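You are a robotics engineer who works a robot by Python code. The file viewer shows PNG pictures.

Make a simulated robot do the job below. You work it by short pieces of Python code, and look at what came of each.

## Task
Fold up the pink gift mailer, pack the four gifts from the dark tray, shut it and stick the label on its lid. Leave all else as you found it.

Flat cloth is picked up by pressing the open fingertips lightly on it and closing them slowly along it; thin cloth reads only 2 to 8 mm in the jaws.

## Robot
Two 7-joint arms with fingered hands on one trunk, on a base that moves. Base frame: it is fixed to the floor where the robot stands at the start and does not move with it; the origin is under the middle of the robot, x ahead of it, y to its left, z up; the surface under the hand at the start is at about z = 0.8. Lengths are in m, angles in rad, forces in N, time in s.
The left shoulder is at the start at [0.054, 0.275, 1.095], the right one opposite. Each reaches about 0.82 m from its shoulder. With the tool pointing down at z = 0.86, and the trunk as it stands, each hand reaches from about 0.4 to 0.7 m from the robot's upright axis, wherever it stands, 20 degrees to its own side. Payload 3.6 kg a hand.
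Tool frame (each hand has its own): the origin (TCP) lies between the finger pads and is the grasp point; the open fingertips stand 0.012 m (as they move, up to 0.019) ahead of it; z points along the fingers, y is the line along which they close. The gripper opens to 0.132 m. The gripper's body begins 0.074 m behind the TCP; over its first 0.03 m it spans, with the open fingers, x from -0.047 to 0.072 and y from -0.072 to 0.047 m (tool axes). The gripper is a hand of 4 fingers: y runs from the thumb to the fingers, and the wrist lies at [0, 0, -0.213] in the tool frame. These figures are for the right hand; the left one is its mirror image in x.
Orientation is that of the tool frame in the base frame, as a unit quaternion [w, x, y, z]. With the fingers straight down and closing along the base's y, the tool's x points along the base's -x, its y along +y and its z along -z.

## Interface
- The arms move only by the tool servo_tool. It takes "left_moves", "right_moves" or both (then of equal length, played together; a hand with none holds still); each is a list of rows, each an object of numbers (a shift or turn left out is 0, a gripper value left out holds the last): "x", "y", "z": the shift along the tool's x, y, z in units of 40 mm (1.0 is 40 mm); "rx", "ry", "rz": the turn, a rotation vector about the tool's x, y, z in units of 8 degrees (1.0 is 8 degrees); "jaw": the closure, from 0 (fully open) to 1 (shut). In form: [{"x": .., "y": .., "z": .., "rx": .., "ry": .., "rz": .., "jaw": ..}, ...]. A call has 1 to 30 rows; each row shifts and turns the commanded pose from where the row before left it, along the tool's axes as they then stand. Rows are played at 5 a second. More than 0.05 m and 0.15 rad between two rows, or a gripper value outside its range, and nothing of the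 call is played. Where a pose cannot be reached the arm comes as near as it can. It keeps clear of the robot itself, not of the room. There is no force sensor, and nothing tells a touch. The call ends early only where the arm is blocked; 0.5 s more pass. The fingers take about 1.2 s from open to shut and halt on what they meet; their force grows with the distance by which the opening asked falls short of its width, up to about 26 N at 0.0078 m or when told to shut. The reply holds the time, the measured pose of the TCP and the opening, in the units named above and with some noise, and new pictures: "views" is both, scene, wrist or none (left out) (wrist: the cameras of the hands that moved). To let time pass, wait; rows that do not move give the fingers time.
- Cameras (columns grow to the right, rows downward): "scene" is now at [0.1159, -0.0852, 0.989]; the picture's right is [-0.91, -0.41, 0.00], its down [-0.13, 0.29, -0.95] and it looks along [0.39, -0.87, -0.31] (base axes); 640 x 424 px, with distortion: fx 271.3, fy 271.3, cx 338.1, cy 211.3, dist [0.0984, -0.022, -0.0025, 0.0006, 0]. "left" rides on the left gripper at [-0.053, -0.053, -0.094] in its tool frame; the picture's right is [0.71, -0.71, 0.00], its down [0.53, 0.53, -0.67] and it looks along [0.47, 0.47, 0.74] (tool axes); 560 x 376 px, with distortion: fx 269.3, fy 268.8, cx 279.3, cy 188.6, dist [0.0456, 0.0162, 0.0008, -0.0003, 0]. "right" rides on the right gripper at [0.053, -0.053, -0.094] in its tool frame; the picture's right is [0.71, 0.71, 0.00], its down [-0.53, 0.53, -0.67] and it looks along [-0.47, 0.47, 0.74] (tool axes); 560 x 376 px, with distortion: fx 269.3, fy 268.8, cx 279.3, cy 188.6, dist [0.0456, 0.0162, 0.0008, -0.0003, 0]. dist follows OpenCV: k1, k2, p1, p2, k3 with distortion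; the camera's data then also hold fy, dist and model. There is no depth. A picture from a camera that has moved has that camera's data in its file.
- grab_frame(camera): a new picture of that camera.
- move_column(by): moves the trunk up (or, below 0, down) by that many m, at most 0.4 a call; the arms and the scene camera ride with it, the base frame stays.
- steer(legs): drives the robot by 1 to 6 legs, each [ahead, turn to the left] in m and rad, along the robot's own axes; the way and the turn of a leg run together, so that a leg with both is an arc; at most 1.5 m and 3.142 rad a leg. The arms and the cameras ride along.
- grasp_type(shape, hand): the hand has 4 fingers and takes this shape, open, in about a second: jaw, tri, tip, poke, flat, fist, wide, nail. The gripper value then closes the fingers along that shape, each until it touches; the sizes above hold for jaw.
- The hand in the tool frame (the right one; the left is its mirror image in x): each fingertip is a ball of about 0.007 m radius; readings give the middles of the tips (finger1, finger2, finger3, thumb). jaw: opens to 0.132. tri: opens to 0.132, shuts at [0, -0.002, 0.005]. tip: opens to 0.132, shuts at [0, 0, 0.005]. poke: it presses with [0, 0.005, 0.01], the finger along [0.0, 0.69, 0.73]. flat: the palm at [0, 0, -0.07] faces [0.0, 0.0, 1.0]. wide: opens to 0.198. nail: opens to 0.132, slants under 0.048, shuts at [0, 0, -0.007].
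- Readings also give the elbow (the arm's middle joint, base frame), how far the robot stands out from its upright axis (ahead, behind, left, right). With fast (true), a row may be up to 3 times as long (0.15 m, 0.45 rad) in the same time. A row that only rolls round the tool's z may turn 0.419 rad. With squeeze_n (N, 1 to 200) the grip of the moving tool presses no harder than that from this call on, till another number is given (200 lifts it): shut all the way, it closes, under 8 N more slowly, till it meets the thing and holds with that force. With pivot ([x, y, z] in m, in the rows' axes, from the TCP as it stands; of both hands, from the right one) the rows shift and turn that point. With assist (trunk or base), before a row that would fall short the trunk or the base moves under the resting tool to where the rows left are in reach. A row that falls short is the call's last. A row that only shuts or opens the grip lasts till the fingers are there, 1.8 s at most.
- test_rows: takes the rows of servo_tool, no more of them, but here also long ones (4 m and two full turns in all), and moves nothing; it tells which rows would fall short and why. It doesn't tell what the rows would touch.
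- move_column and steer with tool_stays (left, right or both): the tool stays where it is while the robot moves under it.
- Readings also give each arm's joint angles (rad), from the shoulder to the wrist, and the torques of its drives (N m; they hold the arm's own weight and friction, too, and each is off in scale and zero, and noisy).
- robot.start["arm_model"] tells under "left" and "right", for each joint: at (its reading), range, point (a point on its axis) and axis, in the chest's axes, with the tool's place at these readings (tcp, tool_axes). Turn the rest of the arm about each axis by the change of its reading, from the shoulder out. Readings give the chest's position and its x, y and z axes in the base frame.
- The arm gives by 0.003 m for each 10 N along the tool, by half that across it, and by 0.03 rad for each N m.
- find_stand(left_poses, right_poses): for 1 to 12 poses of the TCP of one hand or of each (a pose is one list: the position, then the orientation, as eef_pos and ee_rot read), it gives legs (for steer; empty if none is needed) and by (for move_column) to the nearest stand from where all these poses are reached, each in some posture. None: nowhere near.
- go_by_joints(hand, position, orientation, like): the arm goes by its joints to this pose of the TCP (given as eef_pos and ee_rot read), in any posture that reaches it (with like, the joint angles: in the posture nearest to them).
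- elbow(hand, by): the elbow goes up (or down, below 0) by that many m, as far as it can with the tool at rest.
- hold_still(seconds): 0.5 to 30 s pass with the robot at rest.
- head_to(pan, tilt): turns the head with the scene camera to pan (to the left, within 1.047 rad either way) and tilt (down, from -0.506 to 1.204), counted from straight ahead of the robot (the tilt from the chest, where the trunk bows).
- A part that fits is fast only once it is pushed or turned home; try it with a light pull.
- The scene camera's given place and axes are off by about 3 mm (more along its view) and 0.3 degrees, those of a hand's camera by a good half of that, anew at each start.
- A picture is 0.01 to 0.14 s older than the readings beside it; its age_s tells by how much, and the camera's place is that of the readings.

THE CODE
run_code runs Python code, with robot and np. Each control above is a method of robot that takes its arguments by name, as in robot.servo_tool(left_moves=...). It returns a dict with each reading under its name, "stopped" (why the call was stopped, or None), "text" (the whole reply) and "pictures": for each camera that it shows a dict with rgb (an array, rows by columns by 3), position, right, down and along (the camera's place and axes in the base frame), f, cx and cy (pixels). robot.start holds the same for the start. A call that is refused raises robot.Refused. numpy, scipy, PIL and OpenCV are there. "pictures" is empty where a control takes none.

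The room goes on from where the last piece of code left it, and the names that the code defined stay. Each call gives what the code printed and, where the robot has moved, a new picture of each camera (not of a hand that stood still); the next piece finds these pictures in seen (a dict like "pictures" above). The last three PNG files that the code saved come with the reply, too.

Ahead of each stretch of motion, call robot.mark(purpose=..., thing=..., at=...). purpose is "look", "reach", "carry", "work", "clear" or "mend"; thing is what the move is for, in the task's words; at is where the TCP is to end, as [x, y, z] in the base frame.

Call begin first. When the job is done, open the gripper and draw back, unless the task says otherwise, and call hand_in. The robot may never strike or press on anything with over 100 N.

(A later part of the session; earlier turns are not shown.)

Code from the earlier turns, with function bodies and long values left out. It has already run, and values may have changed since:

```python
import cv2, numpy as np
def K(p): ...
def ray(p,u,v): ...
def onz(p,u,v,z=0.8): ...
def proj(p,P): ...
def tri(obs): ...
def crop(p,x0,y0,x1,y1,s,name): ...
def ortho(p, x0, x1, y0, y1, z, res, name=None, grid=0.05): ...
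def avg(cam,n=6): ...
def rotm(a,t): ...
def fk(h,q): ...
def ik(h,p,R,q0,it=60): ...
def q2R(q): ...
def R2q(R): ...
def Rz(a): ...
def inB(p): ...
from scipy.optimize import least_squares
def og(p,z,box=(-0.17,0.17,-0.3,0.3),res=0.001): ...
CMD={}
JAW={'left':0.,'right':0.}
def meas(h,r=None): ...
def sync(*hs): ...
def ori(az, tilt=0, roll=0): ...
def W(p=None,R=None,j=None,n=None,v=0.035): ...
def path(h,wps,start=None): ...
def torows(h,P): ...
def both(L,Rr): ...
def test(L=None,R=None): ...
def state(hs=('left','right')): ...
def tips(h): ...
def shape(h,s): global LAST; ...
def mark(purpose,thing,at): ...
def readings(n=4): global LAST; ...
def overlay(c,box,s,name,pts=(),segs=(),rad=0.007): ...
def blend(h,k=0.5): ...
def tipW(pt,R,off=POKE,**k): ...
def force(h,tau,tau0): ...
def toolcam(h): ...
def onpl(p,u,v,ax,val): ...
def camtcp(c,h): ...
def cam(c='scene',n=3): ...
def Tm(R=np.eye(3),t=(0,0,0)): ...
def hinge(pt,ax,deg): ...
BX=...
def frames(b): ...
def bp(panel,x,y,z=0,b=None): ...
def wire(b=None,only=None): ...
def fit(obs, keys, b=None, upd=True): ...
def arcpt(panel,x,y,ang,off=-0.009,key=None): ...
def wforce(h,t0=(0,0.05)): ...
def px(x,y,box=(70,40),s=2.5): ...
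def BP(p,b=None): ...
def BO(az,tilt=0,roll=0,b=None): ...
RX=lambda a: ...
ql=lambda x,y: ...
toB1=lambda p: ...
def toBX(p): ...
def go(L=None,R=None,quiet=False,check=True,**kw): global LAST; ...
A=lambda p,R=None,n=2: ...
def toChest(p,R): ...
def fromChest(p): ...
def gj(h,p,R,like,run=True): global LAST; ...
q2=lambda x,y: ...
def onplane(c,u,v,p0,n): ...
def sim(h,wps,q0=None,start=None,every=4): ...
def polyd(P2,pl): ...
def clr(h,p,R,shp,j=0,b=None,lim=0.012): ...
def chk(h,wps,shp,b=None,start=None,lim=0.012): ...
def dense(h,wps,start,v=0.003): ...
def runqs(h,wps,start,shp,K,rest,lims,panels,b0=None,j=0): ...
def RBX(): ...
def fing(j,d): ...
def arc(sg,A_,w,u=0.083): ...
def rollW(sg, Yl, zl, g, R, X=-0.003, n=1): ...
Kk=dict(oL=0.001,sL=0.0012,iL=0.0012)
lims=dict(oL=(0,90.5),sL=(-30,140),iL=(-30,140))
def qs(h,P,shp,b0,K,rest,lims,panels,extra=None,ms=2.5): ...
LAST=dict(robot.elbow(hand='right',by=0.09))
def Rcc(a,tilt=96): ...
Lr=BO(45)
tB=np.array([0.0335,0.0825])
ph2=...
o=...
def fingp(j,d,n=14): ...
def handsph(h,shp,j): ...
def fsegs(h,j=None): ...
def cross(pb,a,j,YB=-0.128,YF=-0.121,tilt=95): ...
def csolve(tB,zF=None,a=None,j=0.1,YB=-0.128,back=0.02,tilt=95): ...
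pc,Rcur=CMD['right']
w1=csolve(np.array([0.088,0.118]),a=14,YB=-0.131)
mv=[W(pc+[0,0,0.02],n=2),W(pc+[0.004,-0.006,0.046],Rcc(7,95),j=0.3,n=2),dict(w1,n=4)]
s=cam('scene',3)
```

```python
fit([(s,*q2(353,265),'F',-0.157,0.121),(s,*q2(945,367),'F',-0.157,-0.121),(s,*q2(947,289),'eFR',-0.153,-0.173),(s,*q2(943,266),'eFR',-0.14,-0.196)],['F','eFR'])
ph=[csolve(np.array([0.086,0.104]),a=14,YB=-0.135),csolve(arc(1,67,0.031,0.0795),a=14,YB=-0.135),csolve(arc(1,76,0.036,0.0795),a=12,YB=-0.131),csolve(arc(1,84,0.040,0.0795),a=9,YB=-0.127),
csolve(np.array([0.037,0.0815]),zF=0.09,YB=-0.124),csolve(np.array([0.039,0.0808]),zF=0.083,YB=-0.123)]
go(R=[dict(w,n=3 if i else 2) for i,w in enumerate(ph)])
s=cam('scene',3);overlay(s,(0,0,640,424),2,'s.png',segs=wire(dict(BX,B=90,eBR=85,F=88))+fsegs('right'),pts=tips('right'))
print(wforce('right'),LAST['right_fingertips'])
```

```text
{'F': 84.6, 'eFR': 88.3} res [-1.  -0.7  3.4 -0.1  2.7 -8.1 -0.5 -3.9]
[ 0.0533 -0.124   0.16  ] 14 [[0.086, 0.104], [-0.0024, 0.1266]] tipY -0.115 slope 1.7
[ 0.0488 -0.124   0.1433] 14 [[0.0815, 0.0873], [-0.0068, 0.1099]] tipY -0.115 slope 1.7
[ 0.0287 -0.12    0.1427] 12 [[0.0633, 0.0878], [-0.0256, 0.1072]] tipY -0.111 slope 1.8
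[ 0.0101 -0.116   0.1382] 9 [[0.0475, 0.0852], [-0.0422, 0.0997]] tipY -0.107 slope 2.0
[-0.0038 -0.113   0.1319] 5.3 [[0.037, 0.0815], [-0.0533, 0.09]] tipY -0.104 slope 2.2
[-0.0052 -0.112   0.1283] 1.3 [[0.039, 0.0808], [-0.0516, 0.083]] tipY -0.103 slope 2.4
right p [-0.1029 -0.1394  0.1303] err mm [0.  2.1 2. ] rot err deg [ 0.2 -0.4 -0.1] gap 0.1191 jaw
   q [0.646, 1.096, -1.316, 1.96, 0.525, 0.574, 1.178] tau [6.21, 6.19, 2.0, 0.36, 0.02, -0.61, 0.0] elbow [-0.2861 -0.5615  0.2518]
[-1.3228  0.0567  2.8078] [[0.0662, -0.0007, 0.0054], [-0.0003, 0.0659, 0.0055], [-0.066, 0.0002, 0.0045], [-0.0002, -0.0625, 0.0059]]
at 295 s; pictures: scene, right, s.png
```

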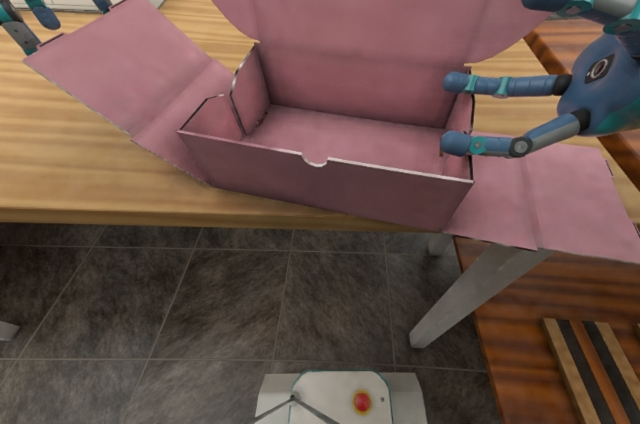

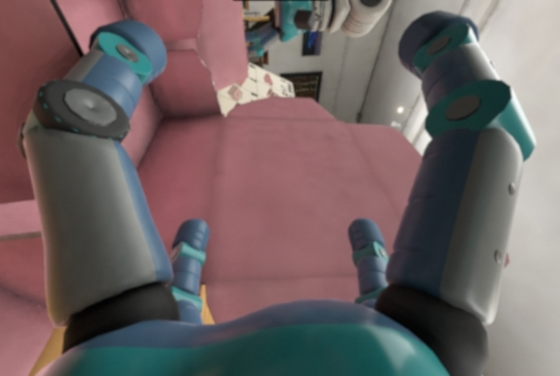

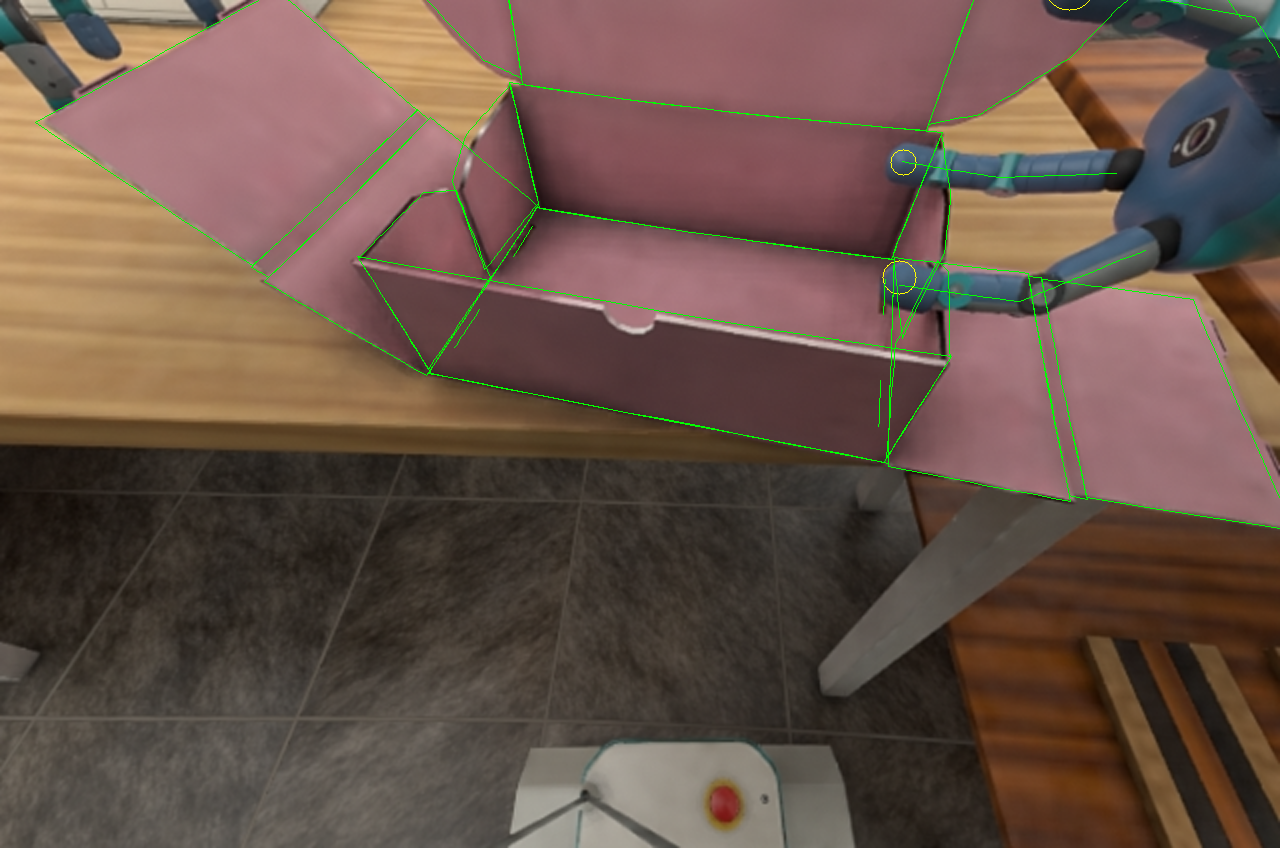

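```python
BX.update(B=90,eBR=87,F=86,L=-7,eBL=88)
def rollW(sg,Yl,zl,g,R,X=-0.002,n=1):
    js=np.linspace(0,1,101);gs=(0.073-0.066*js-0.012*js*(1-js))*0.7071;j=float(np.interp(-g,-gs,js));g=float(np.interp(j,js,gs))
    return W(BP((X,sg*(Yl+g),zl+0.005)),R,j=j,n=n)
Lr=BO(45)
RP=[(0.256,0.088,0.042),(0.236,0.104,0.042),(0.212,0.116,0.042),(0.18,0.127,0.042),(0.15,0.134,0.042),(0.12,0.137,0.042),(0.095,0.132,0.042),(0.075,0.119,0.042),(0.063,0.097,0.042),(0.061,0.070,0.039),(0.066,0.055,0.033),(0.074,0.042,0.029),(0.087,0.030,0.0225),(0.103,0.026,0.0145)]
lw=[rollW(1,*p,Lr) for p in RP];st=(*CMD['left'],JAW['left'])
rest=dict(oL=45,sL=6,iL=6);b=dict(BX)
for w in lw:
    P=dense('left',[w],st);b=qs('left',P,'jaw',b,Kk,rest,lims,['oL','sL','iL'])[-1];st=P[-1]
    print(np.round(toBX(st[0]),3),round(st[2],2),{k:round(b[k]) for k in Kk},'tip',np.round(toBX(bp('iL',0,0.285,0,b)),3),clr('left',st[0],st[1],'jaw',st[2],b,0.005))
test(L=lw)
```

```text
[-0.002  0.298  0.093] 0.18 {'oL': 45, 'sL': 6, 'iL': 6} tip [0.    0.224 0.127] {}
[-0.002  0.278  0.109] 0.18 {'oL': 45, 'sL': 6, 'iL': 6} tip [0.    0.224 0.127] {'iL': ('f1', 3)}
[-0.002  0.254  0.121] 0.18 {'oL': 50, 'sL': 10, 'iL': 10} tip [0.    0.203 0.14 ] {'iL': ('th', 0)}
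[-0.002  0.222  0.132] 0.18 {'oL': 59, 'sL': 13, 'iL': 13} tip [-0.     0.171  0.152] {'iL': ('f1', 0)}
[-0.002  0.192  0.139] 0.18 {'oL': 70, 'sL': 16, 'iL': 14} tip [0.    0.137 0.158] {'iL': ('f1tip', 0)}
[-0.002  0.162  0.142] 0.18 {'oL': 79, 'sL': 20, 'iL': 18} tip [0.    0.102 0.154] {'iL': ('f1tip', 0)}
[-0.002  0.137  0.137] 0.18 {'oL': 86, 'sL': 24, 'iL': 22} tip [0.    0.073 0.143] {'iL': ('thtip', 0)}
[-0.002  0.117  0.124] 0.18 {'oL': 90, 'sL': 32, 'iL': 29} tip [0.    0.051 0.122] {'iL': ('f1tip', 0)}
[-0.002  0.105  0.102] 0.18 {'oL': 90, 'sL': 45, 'iL': 41} tip [0.    0.041 0.09 ] {'iL': ('f1tip', 0)}
[-0.002  0.1    0.075] 0.24 {'oL': 84, 'sL': 59, 'iL': 56} tip [-0.     0.053  0.058] {'oL': ('f3tip', 0), 'sL': ('f3', 0), 'iL': ('f1tip', 0)}
[-0.002  0.099  0.06 ] 0.36 {'oL': 90, 'sL': 65, 'iL': 62} tip [-0.     0.056  0.037] {'eFL': ('f3tip', 4), 'eBL': ('f2tip', 1), 'oL': ('f3tip', 0), 'iL': ('f1tip', 0)}
[-0.002  0.103  0.047] 0.44 {'oL': 89, 'sL': 72, 'iL': 70} tip [0.    0.069 0.022] {'eFL': ('f3tip', 4), 'eBL': ('f2tip', 0), 'oL': ('f3tip', 0), 'iL': ('f1tip', 0)}
[-0.002  0.11   0.035] 0.58 {'oL': 89, 'sL': 80, 'iL': 78} tip [0.    0.088 0.01 ] {'eFL': ('f3tip', 4), 'eBL': ('f2tip', 0), 'oL': ('f3tip', 0), 'iL': ('f1tip', 0)}
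[-0.002  0.118  0.031] 0.76 {'oL': 88, 'sL': 88, 'iL': 87} tip [0.    0.109 0.004] {'eFL': ('f3tip', 4), 'eBL': ('f2tip', 0), 'oL': ('f2tip', 0), 'iL': ('thtip', 0)}
14 rows: every row is in reach
left fingertips at the last pose, as now bent (base frame): [[0.258, -0.698, 0.826], [0.299, -0.625, 0.826], [0.226, -0.584, 0.826], [0.185, -0.657, 0.826]]
at 295 s; pictures: scene
```

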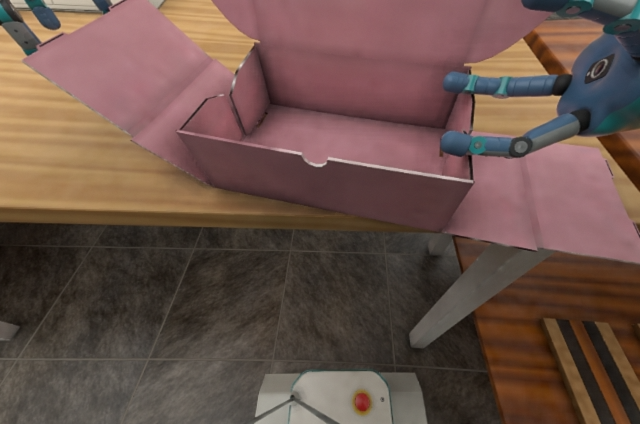

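```python
mark('work','left side wall of the mailer',lw[-1]['p'])
pc,Rcur=CMD['right']
go(L=[dict(w,n=2) for w in lw[:8]],R=[W(pc+[0,0,-0.0015],n=1)])
s=cam('scene',3);l=cam('left',2)
bq=dict(BX,oL=90,sL=32,iL=29)
overlay(s,(0,0,640,424),2,'s.png',segs=wire(bq),pts=tips('left'))
print(wforce('right'),wforce('left'))
```

```text
left p [-0.0461  0.0788  0.1239] err mm [ 0.  -1.7 -0.1] rot err deg [-0.3  0.2 -0.2] gap 0.1086 jaw
   q [1.398, 0.716, -1.314, 1.806, -1.639, 1.485, -1.232] tau [12.81, 5.11, 5.24, 0.0, 0.08, -0.27, 0.0] elbow [-0.1325  0.3551  0.3626]
right p [-0.1035 -0.1405  0.1313] err mm [-0.5  1.   4.5] rot err deg [0.3 0.1 0.1] gap 0.1186 jaw
   q [0.653, 1.098, -1.319, 1.958, 0.527, 0.578, 1.19] tau [4.35, 6.72, -0.32, -0.34, -0.73, -1.51, -0.25] elbow [-0.2871 -0.5622  0.254 ]
[ 2.828  -1.5591  9.0907] [ 0.0609  1.549  -0.0078]
at 298 s; pictures: scene, left, s.png
```

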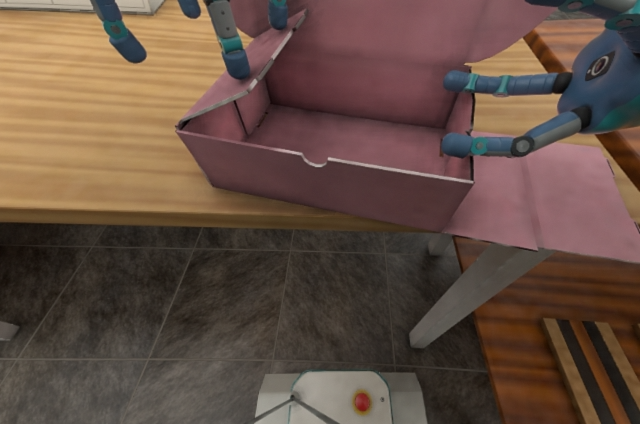

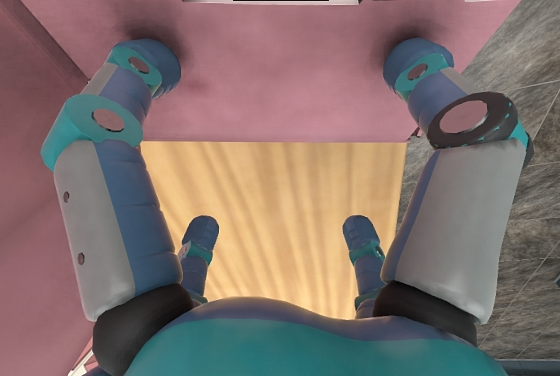

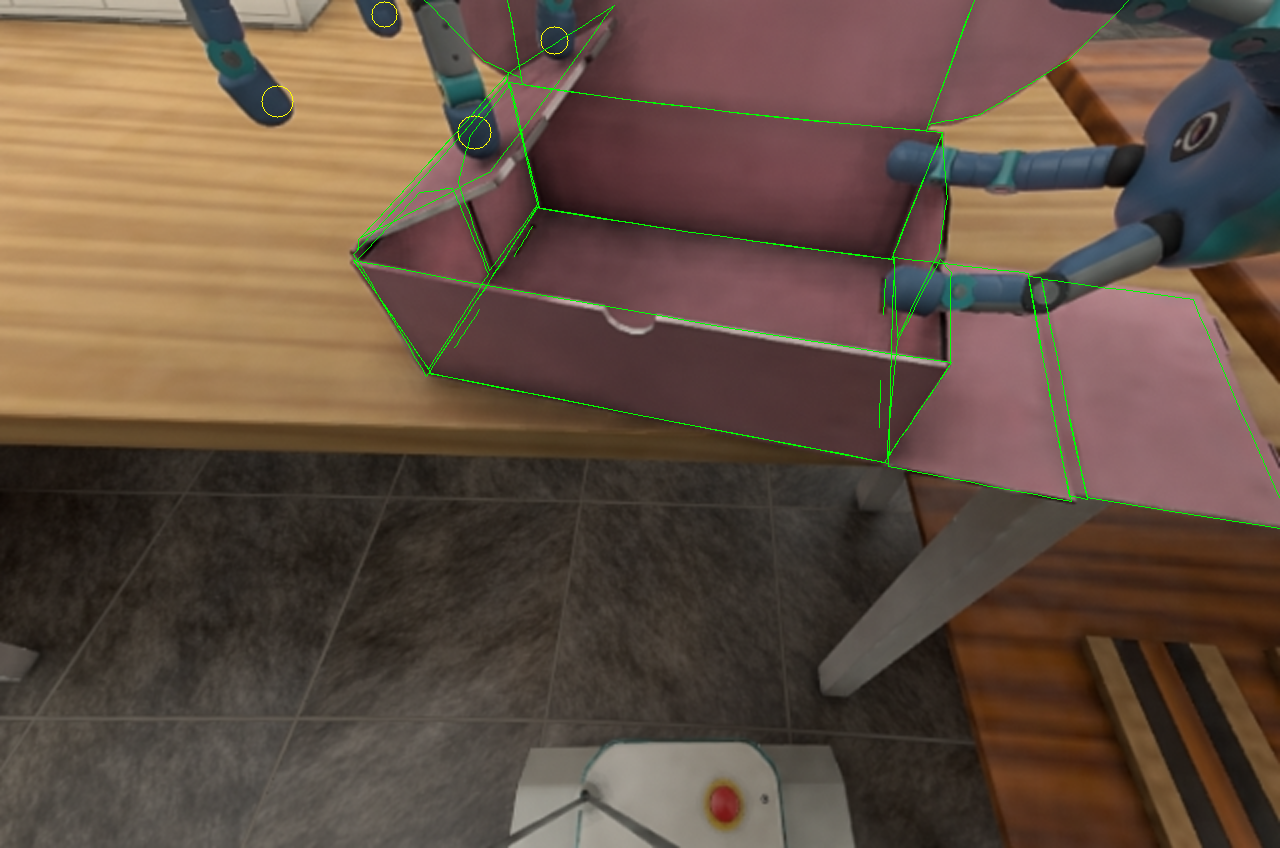

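```python
go(L=[dict(w,n=2) for w in lw[8:12]])
s=cam('scene',3);l=cam('left',2)
bq=dict(BX,oL=89,sL=72,iL=70)
overlay(s,(100,0,360,220),4,'s.png',segs=wire(bq),pts=tips('left'))
print(wforce('right'),wforce('left'),LAST['left_fingertips'])
```

```text
left p [-0.0495  0.0656  0.0472] err mm [-0.1 -1.2  0.2] rot err deg [-0.3  0.1 -0.2] gap 0.0774 jaw
   q [1.295, 0.618, -1.405, 1.724, -1.777, 1.381, -1.225] tau [12.61, 5.41, 4.62, -0.72, -0.25, 0.32, -0.01] elbow [-0.1319  0.3369  0.3215]
[ 1.2562 -1.0567  7.884 ] [-0.9222 -1.4796  0.0108] [[-0.0485, 0.0006, 0.0049], [0.0, 0.0443, 0.005], [0.0446, -0.0004, 0.0049], [-0.0004, -0.0453, 0.005]]
at 301 s; pictures: scene, left, s.png
```

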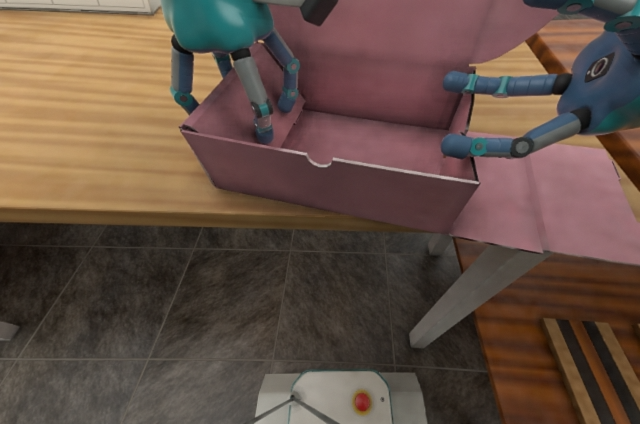

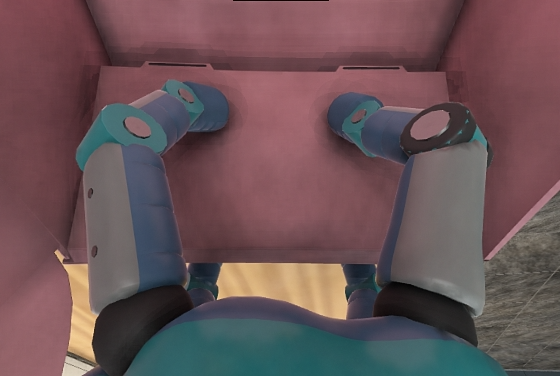

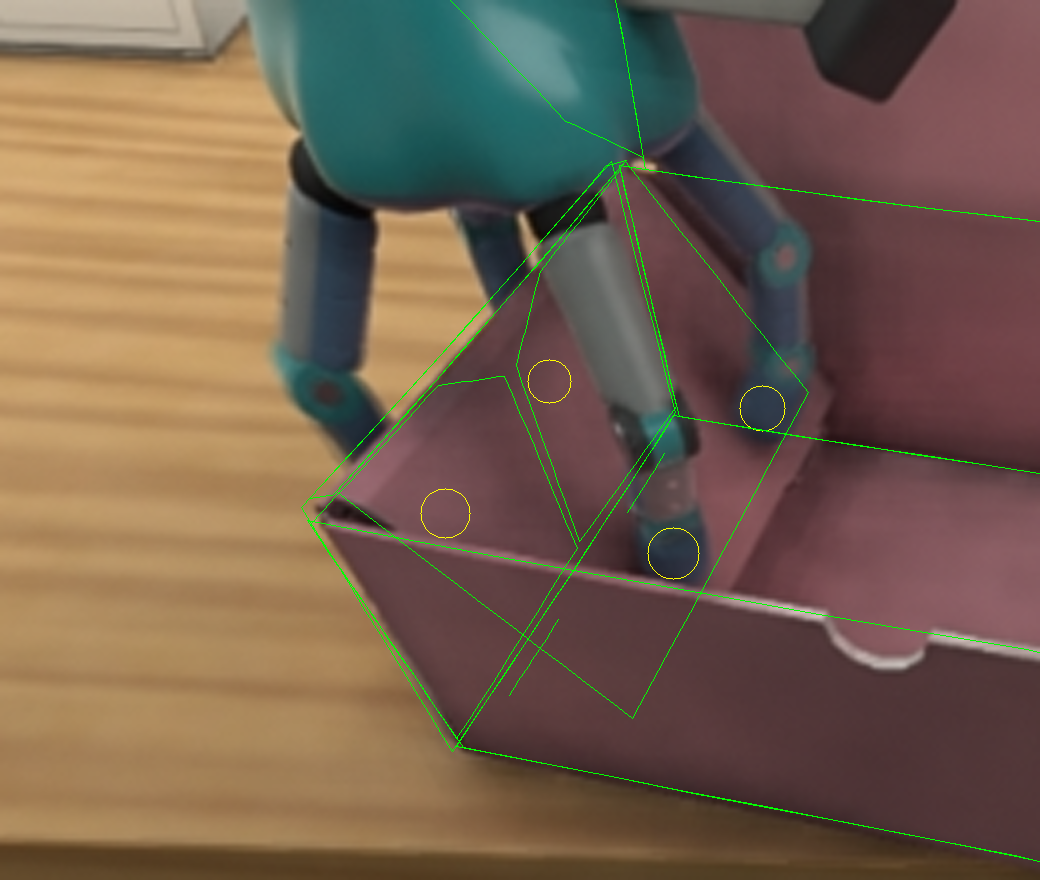

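```python
o=[(s,*q2(361,260),'F',-0.157,0.121),(s,*q2(956,364),'F',-0.157,-0.121),(s,*q2(1082,501),'oR',-0.081,-0.201),(s,*q2(1208,297),'iR',0.074,-0.285),(s,*px(832,395,(100,0),4),'iL',0.074,0.285),
(l,101,67,'iL',0.074,0.285),(l,444,72,'iL',-0.074,0.285),(l,67,262,'oL',0.081,0.201)]
BX.update(oL=89,sL=72,iL=70)
fit(o,['x','y','th','iL','oL'],upd=False)
overlay(l,(0,0,560,376),2,'l.png',segs=wire(dict(BX,y=BX['y']-0.004),['iL','oL','sL','F','B']),pts=tips('left'))
print([np.round(toBX(t),4) for t in tips('left')])
```

```text
{'x': -0.0717, 'y': -0.0372, 'th': -13.9, 'iL': 73.5, 'oL': 90.0} res [ 0.5 -0.2  1.8 -0.2 -2.   1.3 -3.5  2.  -5.1  1.5 -0.2  3.5  3.7 -0.4 -6.7  0.3]
[array([0.0328, 0.0679, 0.0425]), array([0.0296, 0.1331, 0.042 ]), array([-0.0335,  0.1332,  0.0421]), array([-0.0336,  0.0696,  0.0424])]
at 301 s; pictures: l.png
```

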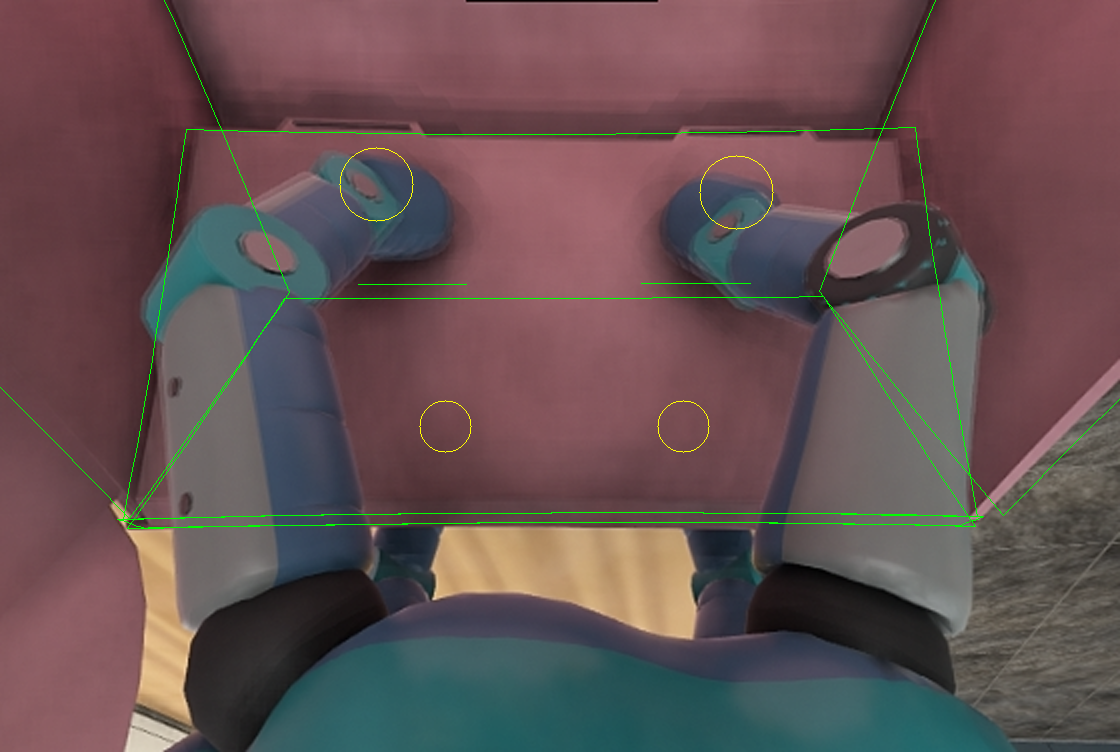

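```python
BX.update(y=-0.0375,th=-13.9);Lr=BO(45)
go(L=[rollW(1,0.088,0.031,0.0238,Lr,n=3),rollW(1,0.103,0.027,0.0165,Lr,n=3),W(BP((-0.001,0.1212,0.031)),Lr,j=1,n=3),W(n=3)],squeeze_n=20)
s=cam('scene',3);l=cam('left',2)
bq=dict(BX,oL=90,sL=90,iL=90)
overlay(s,(100,0,360,220),4,'s.png',segs=wire(bq,['base','F','B']),pts=tips('left'))
crop(l,0,0,560,376,2,'l.png')
print(wforce('right'),wforce('left'),LAST['left_fingertips'],[np.round(toBX(t),4) for t in tips('left')]);print(LAST['text'])
```

```text
left p [-0.0428  0.081   0.0298] err mm [ 0.7  0.6 -1.2] rot err deg [ 0.1  0.1 -0.1] gap 0.0345 jaw
   q [1.267, 0.637, -1.424, 1.703, -1.801, 1.356, -1.265] tau [13.91, 3.68, 5.83, 0.41, 0.3, -0.51, 0.07] elbow [-0.1374  0.347   0.3156]
[ 0.3338 -0.7932  7.5036] [0.7876 2.8956 0.0087] [[-0.0144, -0.0004, -0.0008], [0.0, 0.0134, -0.0002], [0.0123, -0.0002, 0.0003], [0.0005, -0.0124, -0.0012]] [array([0.0094, 0.1115, 0.0306]), array([0.009 , 0.1315, 0.03  ]), array([-0.0093,  0.1306,  0.0295]), array([-0.0096,  0.1136,  0.031 ])]
time: 304.6
left_eef_pos: [0.2453, -0.6406, 0.8298]
left_ee_rot: [-0.001, 0.606, 0.795, 0.001]
left_finger_gap: 0.0345
left_shape: jaw
left_fingertips: [[-0.0144, -0.0004, -0.0008], [0.0, 0.0134, -0.0002], [0.0123, -0.0002, 0.0003], [0.0005, -0.0124, -0.0012]]
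left_joint angles: [1.267, 0.637, -1.424, 1.703, -1.801, 1.356, -1.265]
left_joint torques: [13.91, 3.68, 5.83, 0.41, 0.3, -0.51, 0.07]
left_elbow: [0.2259, -0.359, 1.1156]
right_eef_pos: [0.1267, -0.8371, 0.9313]
right_ee_rot: [-0.109, 0.412, 0.533, 0.731]
right_finger_gap: 0.1189
right_shape: jaw
right_fingertips: [[0.0662, -0.0007, 0.0054], [-0.0003, 0.0659, 0.0055], [-0.066, 0.0001, 0.0056], [0.0, -0.065, 0.0048]]
right_joint angles: [0.651, 1.098, -1.319, 1.958, 0.525, 0.578, 1.185]
right_joint torques: [4.67, 6.7, 0.5, -0.52, -0.38, -1.4, -0.12]
right_elbow: [-0.1627, -1.1958, 1.0508]
left joints allow a turn about the tool's z of: [1.745, -4.538]
trunk travel left (down, up): [-0.444, 0.231]
robot x, y, heading: [-0.1967, -0.6345, -0.274]
stands out: [0.478, 0.254, 0.441, 0.597]
chest position: [-0.1921, -0.6339, 1.1665]
chest axes: [[0.9624, -0.2708, -0.023], [0.2709, 0.9626, -0.0004], [0.0222, -0.0059, 0.9997]]
head pan, tilt: [0.0, 0.948]
at 305 s; pictures: scene, left, s.png, l.png
```

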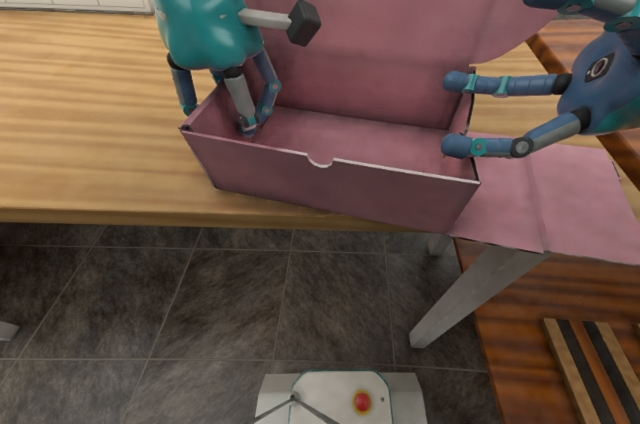

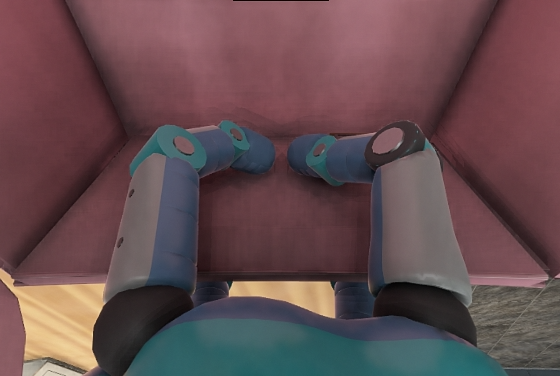

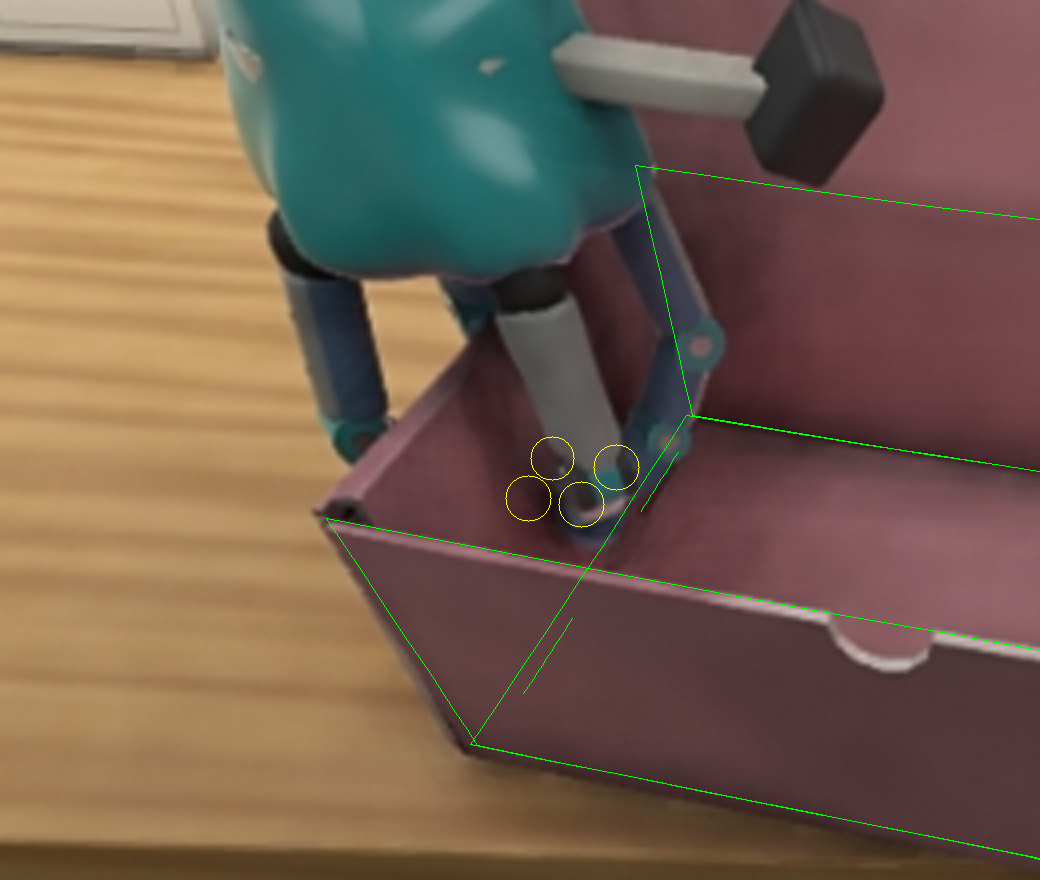

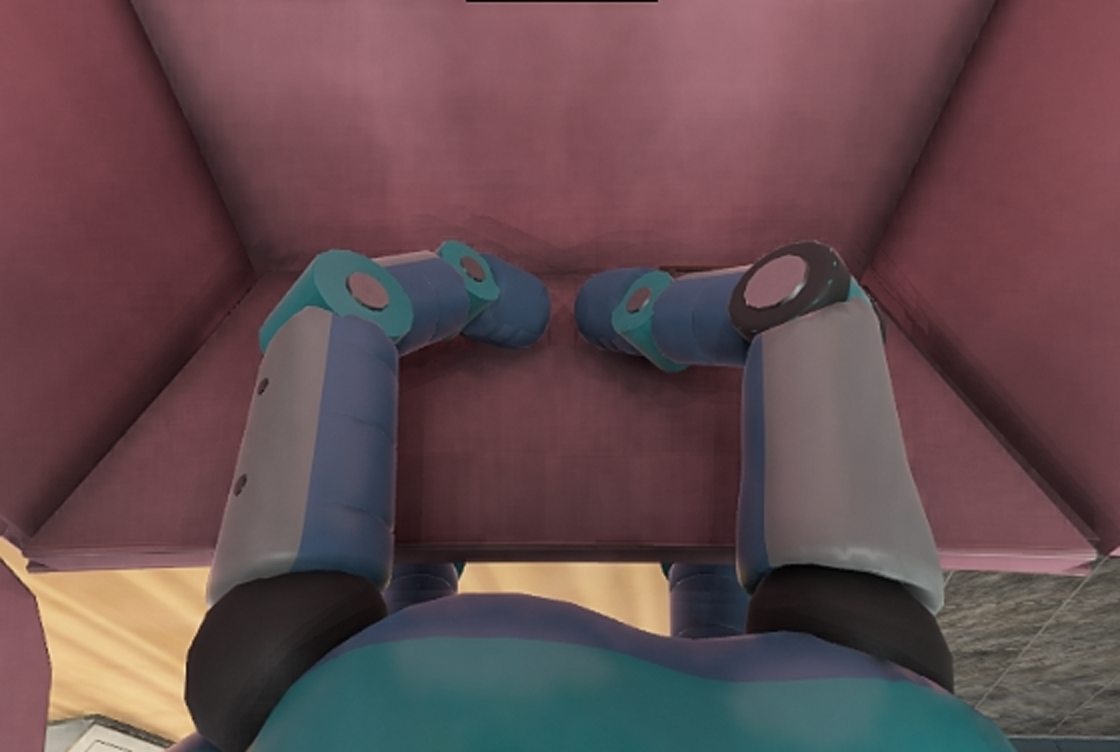

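```python
go(L=[W(BP((-0.001,0.1212,0.0265)),n=3),W(n=2)])
print(wforce('left'),LAST['left_fingertips'])
l0=cam('left',2)
go(L=[W(BP((-0.001,0.1212,0.031)),j=0.75,n=2),W(j=0.3,n=2),W(n=2)])
s=cam('scene',3);l=cam('left',2)
overlay(s,(100,0,360,220),4,'s.png',segs=wire(bq,['base']))
crop(l,0,0,560,376,2,'l.png')
```

```text
left p [-0.0428  0.081   0.0295] err mm [0.7 0.6 3. ] rot err deg [ 0.3 -0.2 -0.1] gap 0.0345 jaw
   q [1.267, 0.635, -1.426, 1.702, -1.805, 1.354, -1.265] tau [11.17, 2.34, 3.95, -0.12, 0.24, -1.02, 0.06] elbow [-0.1374  0.347   0.3156]
[-0.0413  5.1583  0.0176] [[-0.0144, -0.0004, -0.0008], [0.0, 0.0134, -0.0002], [0.0123, -0.0002, 0.0003], [0.0005, -0.0124, -0.0012]]
left p [-0.0431  0.0794  0.0318] err mm [ 0.4 -1.   0.8] rot err deg [0.1 0.1 0.1] gap 0.0918 jaw
   q [1.269, 0.637, -1.422, 1.702, -1.798, 1.356, -1.265] tau [13.53, 5.08, 5.05, -0.21, 0.07, -0.01, -0.07] elbow [-0.1374  0.347   0.3156]
at 308 s; pictures: scene, left, s.png, l.png
```

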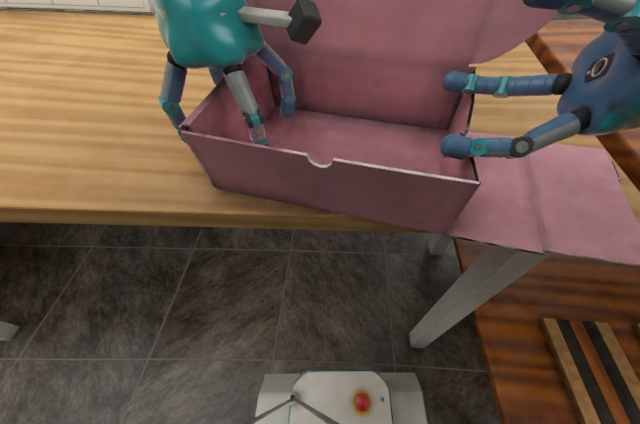

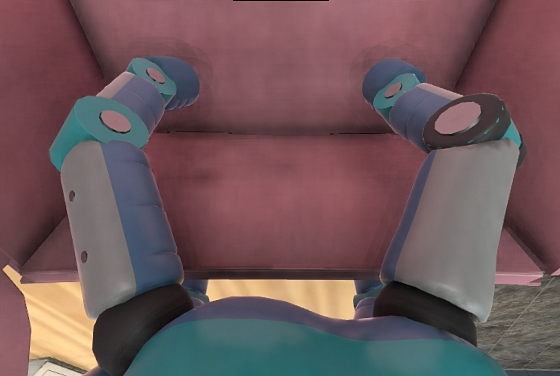

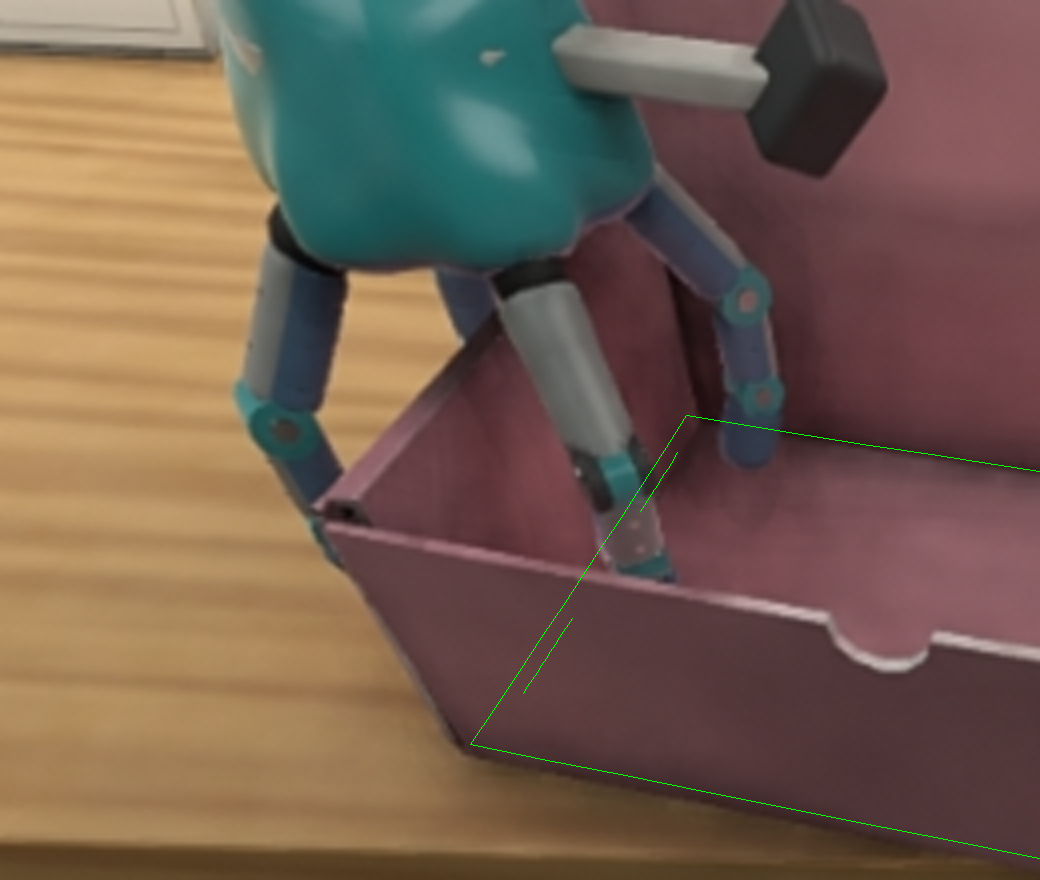

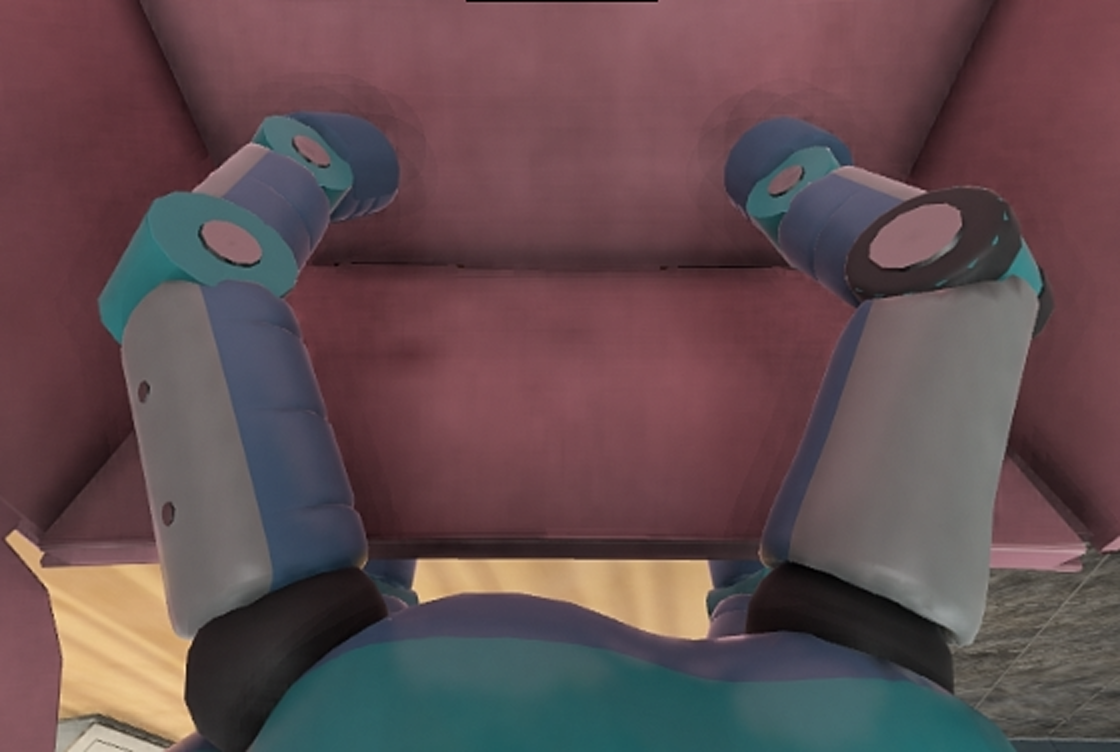

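```python
BX.update(oL=90,sL=90,iL=90,eFL=90,eBL=90,eBR=83,eFR=88,B=87,F=86)
BX2=dict(BX,x=BX['x']+0.003,y=BX['y']+0.08)
def scW(pt,tilt,j=0.4,az=268,b=None,n=2):
    R=BO(az,tilt,-90,b);t=fingp(j,(-1,0),3)[2];return W(BP(pt,b)-R@t,R,j=j,n=n)
pc,Rcur=CMD['right']
out=[W(pc+[0,0,0.03],n=2),W(pc+[-0.02,-0.04,0.04],BO(270,80,-120),j=0.2,n=3),scW((-0.054,-0.31,0.035),56,b=BX2,n=6)]
chk('right',out[:2],'jaw',lim=0.01);chk('right',out[2:],'jaw',b=BX2,start=(out[1]['p'],out[1]['R'],0.2),lim=0.02)
def fl(o,r,dn=0.0095,x=-0.054):
    a=np.radians(o);return (x,-(0.123+r*np.cos(a)+dn*np.sin(a)),0.002+r*np.sin(a)-dn*np.cos(a))
sc=[scW((-0.054,-0.305,-0.013),56,b=BX2),scW((-0.054,-0.272,-0.014),56,b=BX2)]+[scW(fl(o_,r),t,b=BX2) for o_,r,t in [(8,0.149,56),(20,0.146,54),(35,0.144,50),(50,0.143,42),(65,0.142,34),(78,0.140,26)]]
sim('right',out+sc,every=3)
test(R=out+sc)
st=(out[-1]['p'],out[-1]['R'],0.4);b=dict(BX2)
Kr=dict(oR=0.001,sR=0.0012,iR=0.0012);limr=dict(oR=(0,90.5),sR=(-30,140),iR=(-30,140))
for w in sc:
    P=dense('right',[w],st);b=qs('right',P,'jaw',b,Kr,dict(oR=0,sR=0,iR=0),limr,['oR','sR','iR'])[-1];st=P[-1]
    print(np.round(st[0],3),{k:round(b[k]) for k in Kr},clr('right',st[0],st[1],'jaw',st[2],b,0.008))
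print(BP((-0.054,-0.272,0),BX2),BP((-0.074,-0.285,0),BX2))
```

```text
right 0 [-0.005 -0.108  0.142] {'eFR': ('th', 9), 'eBR': ('f3', 8)}
0 [ 0.66  1.12 -1.31  1.99  0.54  0.56  1.19] 0.0002 elbow [-0.29 -0.57  0.26] wrist [-0.15 -0.35  0.12]
3 [ 0.79  1.33 -1.39  2.17  0.58  0.42  1.4 ] 0.0 elbow [-0.3  -0.59  0.32] wrist [-0.17 -0.37  0.18]
6 [ 0.88  1.46 -1.54  2.3   0.6   0.25  1.61] 0.0 elbow [-0.32 -0.6   0.36] wrist [-0.2  -0.39  0.2 ]
9 [ 0.9   1.5  -1.67  2.37  0.67  0.07  1.74] 0.0 elbow [-0.32 -0.61  0.37] wrist [-0.23 -0.4   0.2 ]
12 [ 0.74  1.39 -1.61  2.26  0.66  0.02  1.73] 0.0 elbow [-0.32 -0.6   0.33] wrist [-0.24 -0.39  0.15]
15 [ 0.69  1.31 -1.48  2.3   0.68 -0.13  1.75] 0.0 elbow [-0.31 -0.59  0.31] wrist [-0.23 -0.36  0.16]
18 [ 0.79  1.36 -1.44  2.42  0.74 -0.25  1.81] 0.0 elbow [-0.3  -0.59  0.33] wrist [-0.23 -0.35  0.21]
21 [ 0.08  0.11 -0.12  2.47  0.89 -1.9   1.01] 0.0004 elbow [-0.4  -0.34  0.06] wrist [-0.21 -0.29  0.27]
24 [ 0.46  0.25 -0.42  2.41  0.88 -1.97  1.48] 0.0 elbow [-0.28 -0.37  0.1 ] wrist [-0.19 -0.21  0.33]
26 [ 0.7   0.27 -0.6   2.28  0.93 -1.97  1.7 ] 0.0 elbow [-0.22 -0.35  0.15] wrist [-0.18 -0.16  0.35]
27 rows: every row is in reach
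right fingertips at the last pose, as now bent (base frame): [[0.135, -0.7, 0.985], [0.16, -0.785, 0.956], [0.073, -0.801, 0.927], [0.048, -0.716, 0.956]]
[-0.189 -0.221  0.026] {'oR': 0, 'sR': 0, 'iR': 0} {'table': ('f3tip', -20)}
[-0.181 -0.189  0.025] {'oR': 0, 'sR': 0, 'iR': 0} {'iR': ('f3', 4), 'table': ('f3tip', -22)}
[-0.181 -0.189  0.052] {'oR': 6, 'sR': 3, 'iR': 2} {'iR': ('f3', 0), 'table': ('f3tip', 6)}
[-0.178 -0.179  0.081] {'oR': 15, 'sR': 6, 'iR': 5} {'iR': ('f3tip', 0)}
[-0.174 -0.16   0.114] {'oR': 26, 'sR': 10, 'iR': 9} {'iR': ('f3tip', 0)}
[-0.166 -0.132  0.138] {'oR': 37, 'sR': 15, 'iR': 14} {'iR': ('f3tip', 0)}
[-0.158 -0.098  0.155] {'oR': 47, 'sR': 21, 'iR': 19} {'iR': ('f3tip', 0)}
[-0.15  -0.066  0.161] {'oR': 54, 'sR': 27, 'iR': 24} {'iR': ('f3tip', 0)}
[-0.1864 -0.2086  0.    ] [-0.2089 -0.2164  0.    ]
at 308 s; pictures: scene
```

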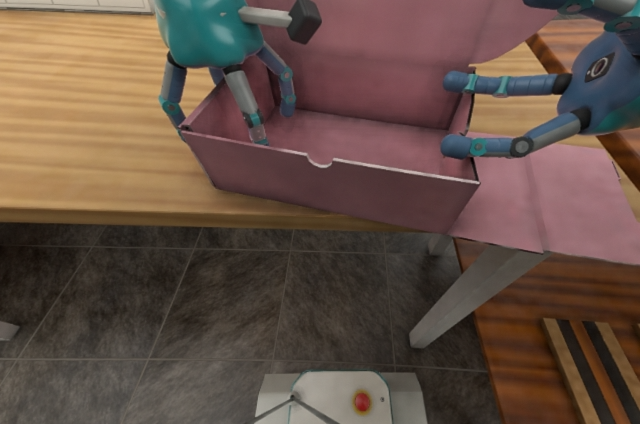

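```python
mark('carry','pink gift mailer',BP((-0.001,0.1212,0.028),BX2))
go(L=[W(j=0.8,n=2),W(j=1,n=2),W(n=3)],R=out[:2],quiet=True,squeeze_n=20)
go(L=[W(BP((-0.001,0.1212,0.031),BX2),n=7),W(n=1),W(BP((-0.001,0.1212,0.027),BX2),n=2)],R=[W(n=2),dict(out[2],n=8)])
s=cam('scene',3);r_=cam('right',2)
overlay(s,(0,0,640,424),2,'s.png',segs=wire(BX2),pts=tips('right'))
overlay(r_,(0,0,560,376),2,'r.png',segs=wire(BX2),pts=tips('right'))
```

```text
left p [-0.0388  0.1595  0.0288] err mm [ 1.7 -0.9  1.8] rot err deg [ 0.1 -0.1  0.1] gap 0.0143 jaw
   q [1.21, 0.852, -1.422, 1.798, -1.798, 1.307, -1.384] tau [11.31, 5.21, 3.61, -0.27, 0.12, -0.15, -0.01] elbow [-0.1647  0.4101  0.3253]
right p [-0.1907 -0.2251  0.073 ] err mm [-0.7  0.8 -1. ] rot err deg [0.2 0.1 0.1] gap 0.0745 jaw
   q [0.929, 1.504, -1.731, 2.379, 0.721, 0.028, 1.747] tau [6.95, 6.75, 3.11, 2.03, 0.14, 0.64, -0.02] elbow [-0.32   -0.6053  0.3754]
at 313 s; pictures: scene, right, left, s.png, r.png
```

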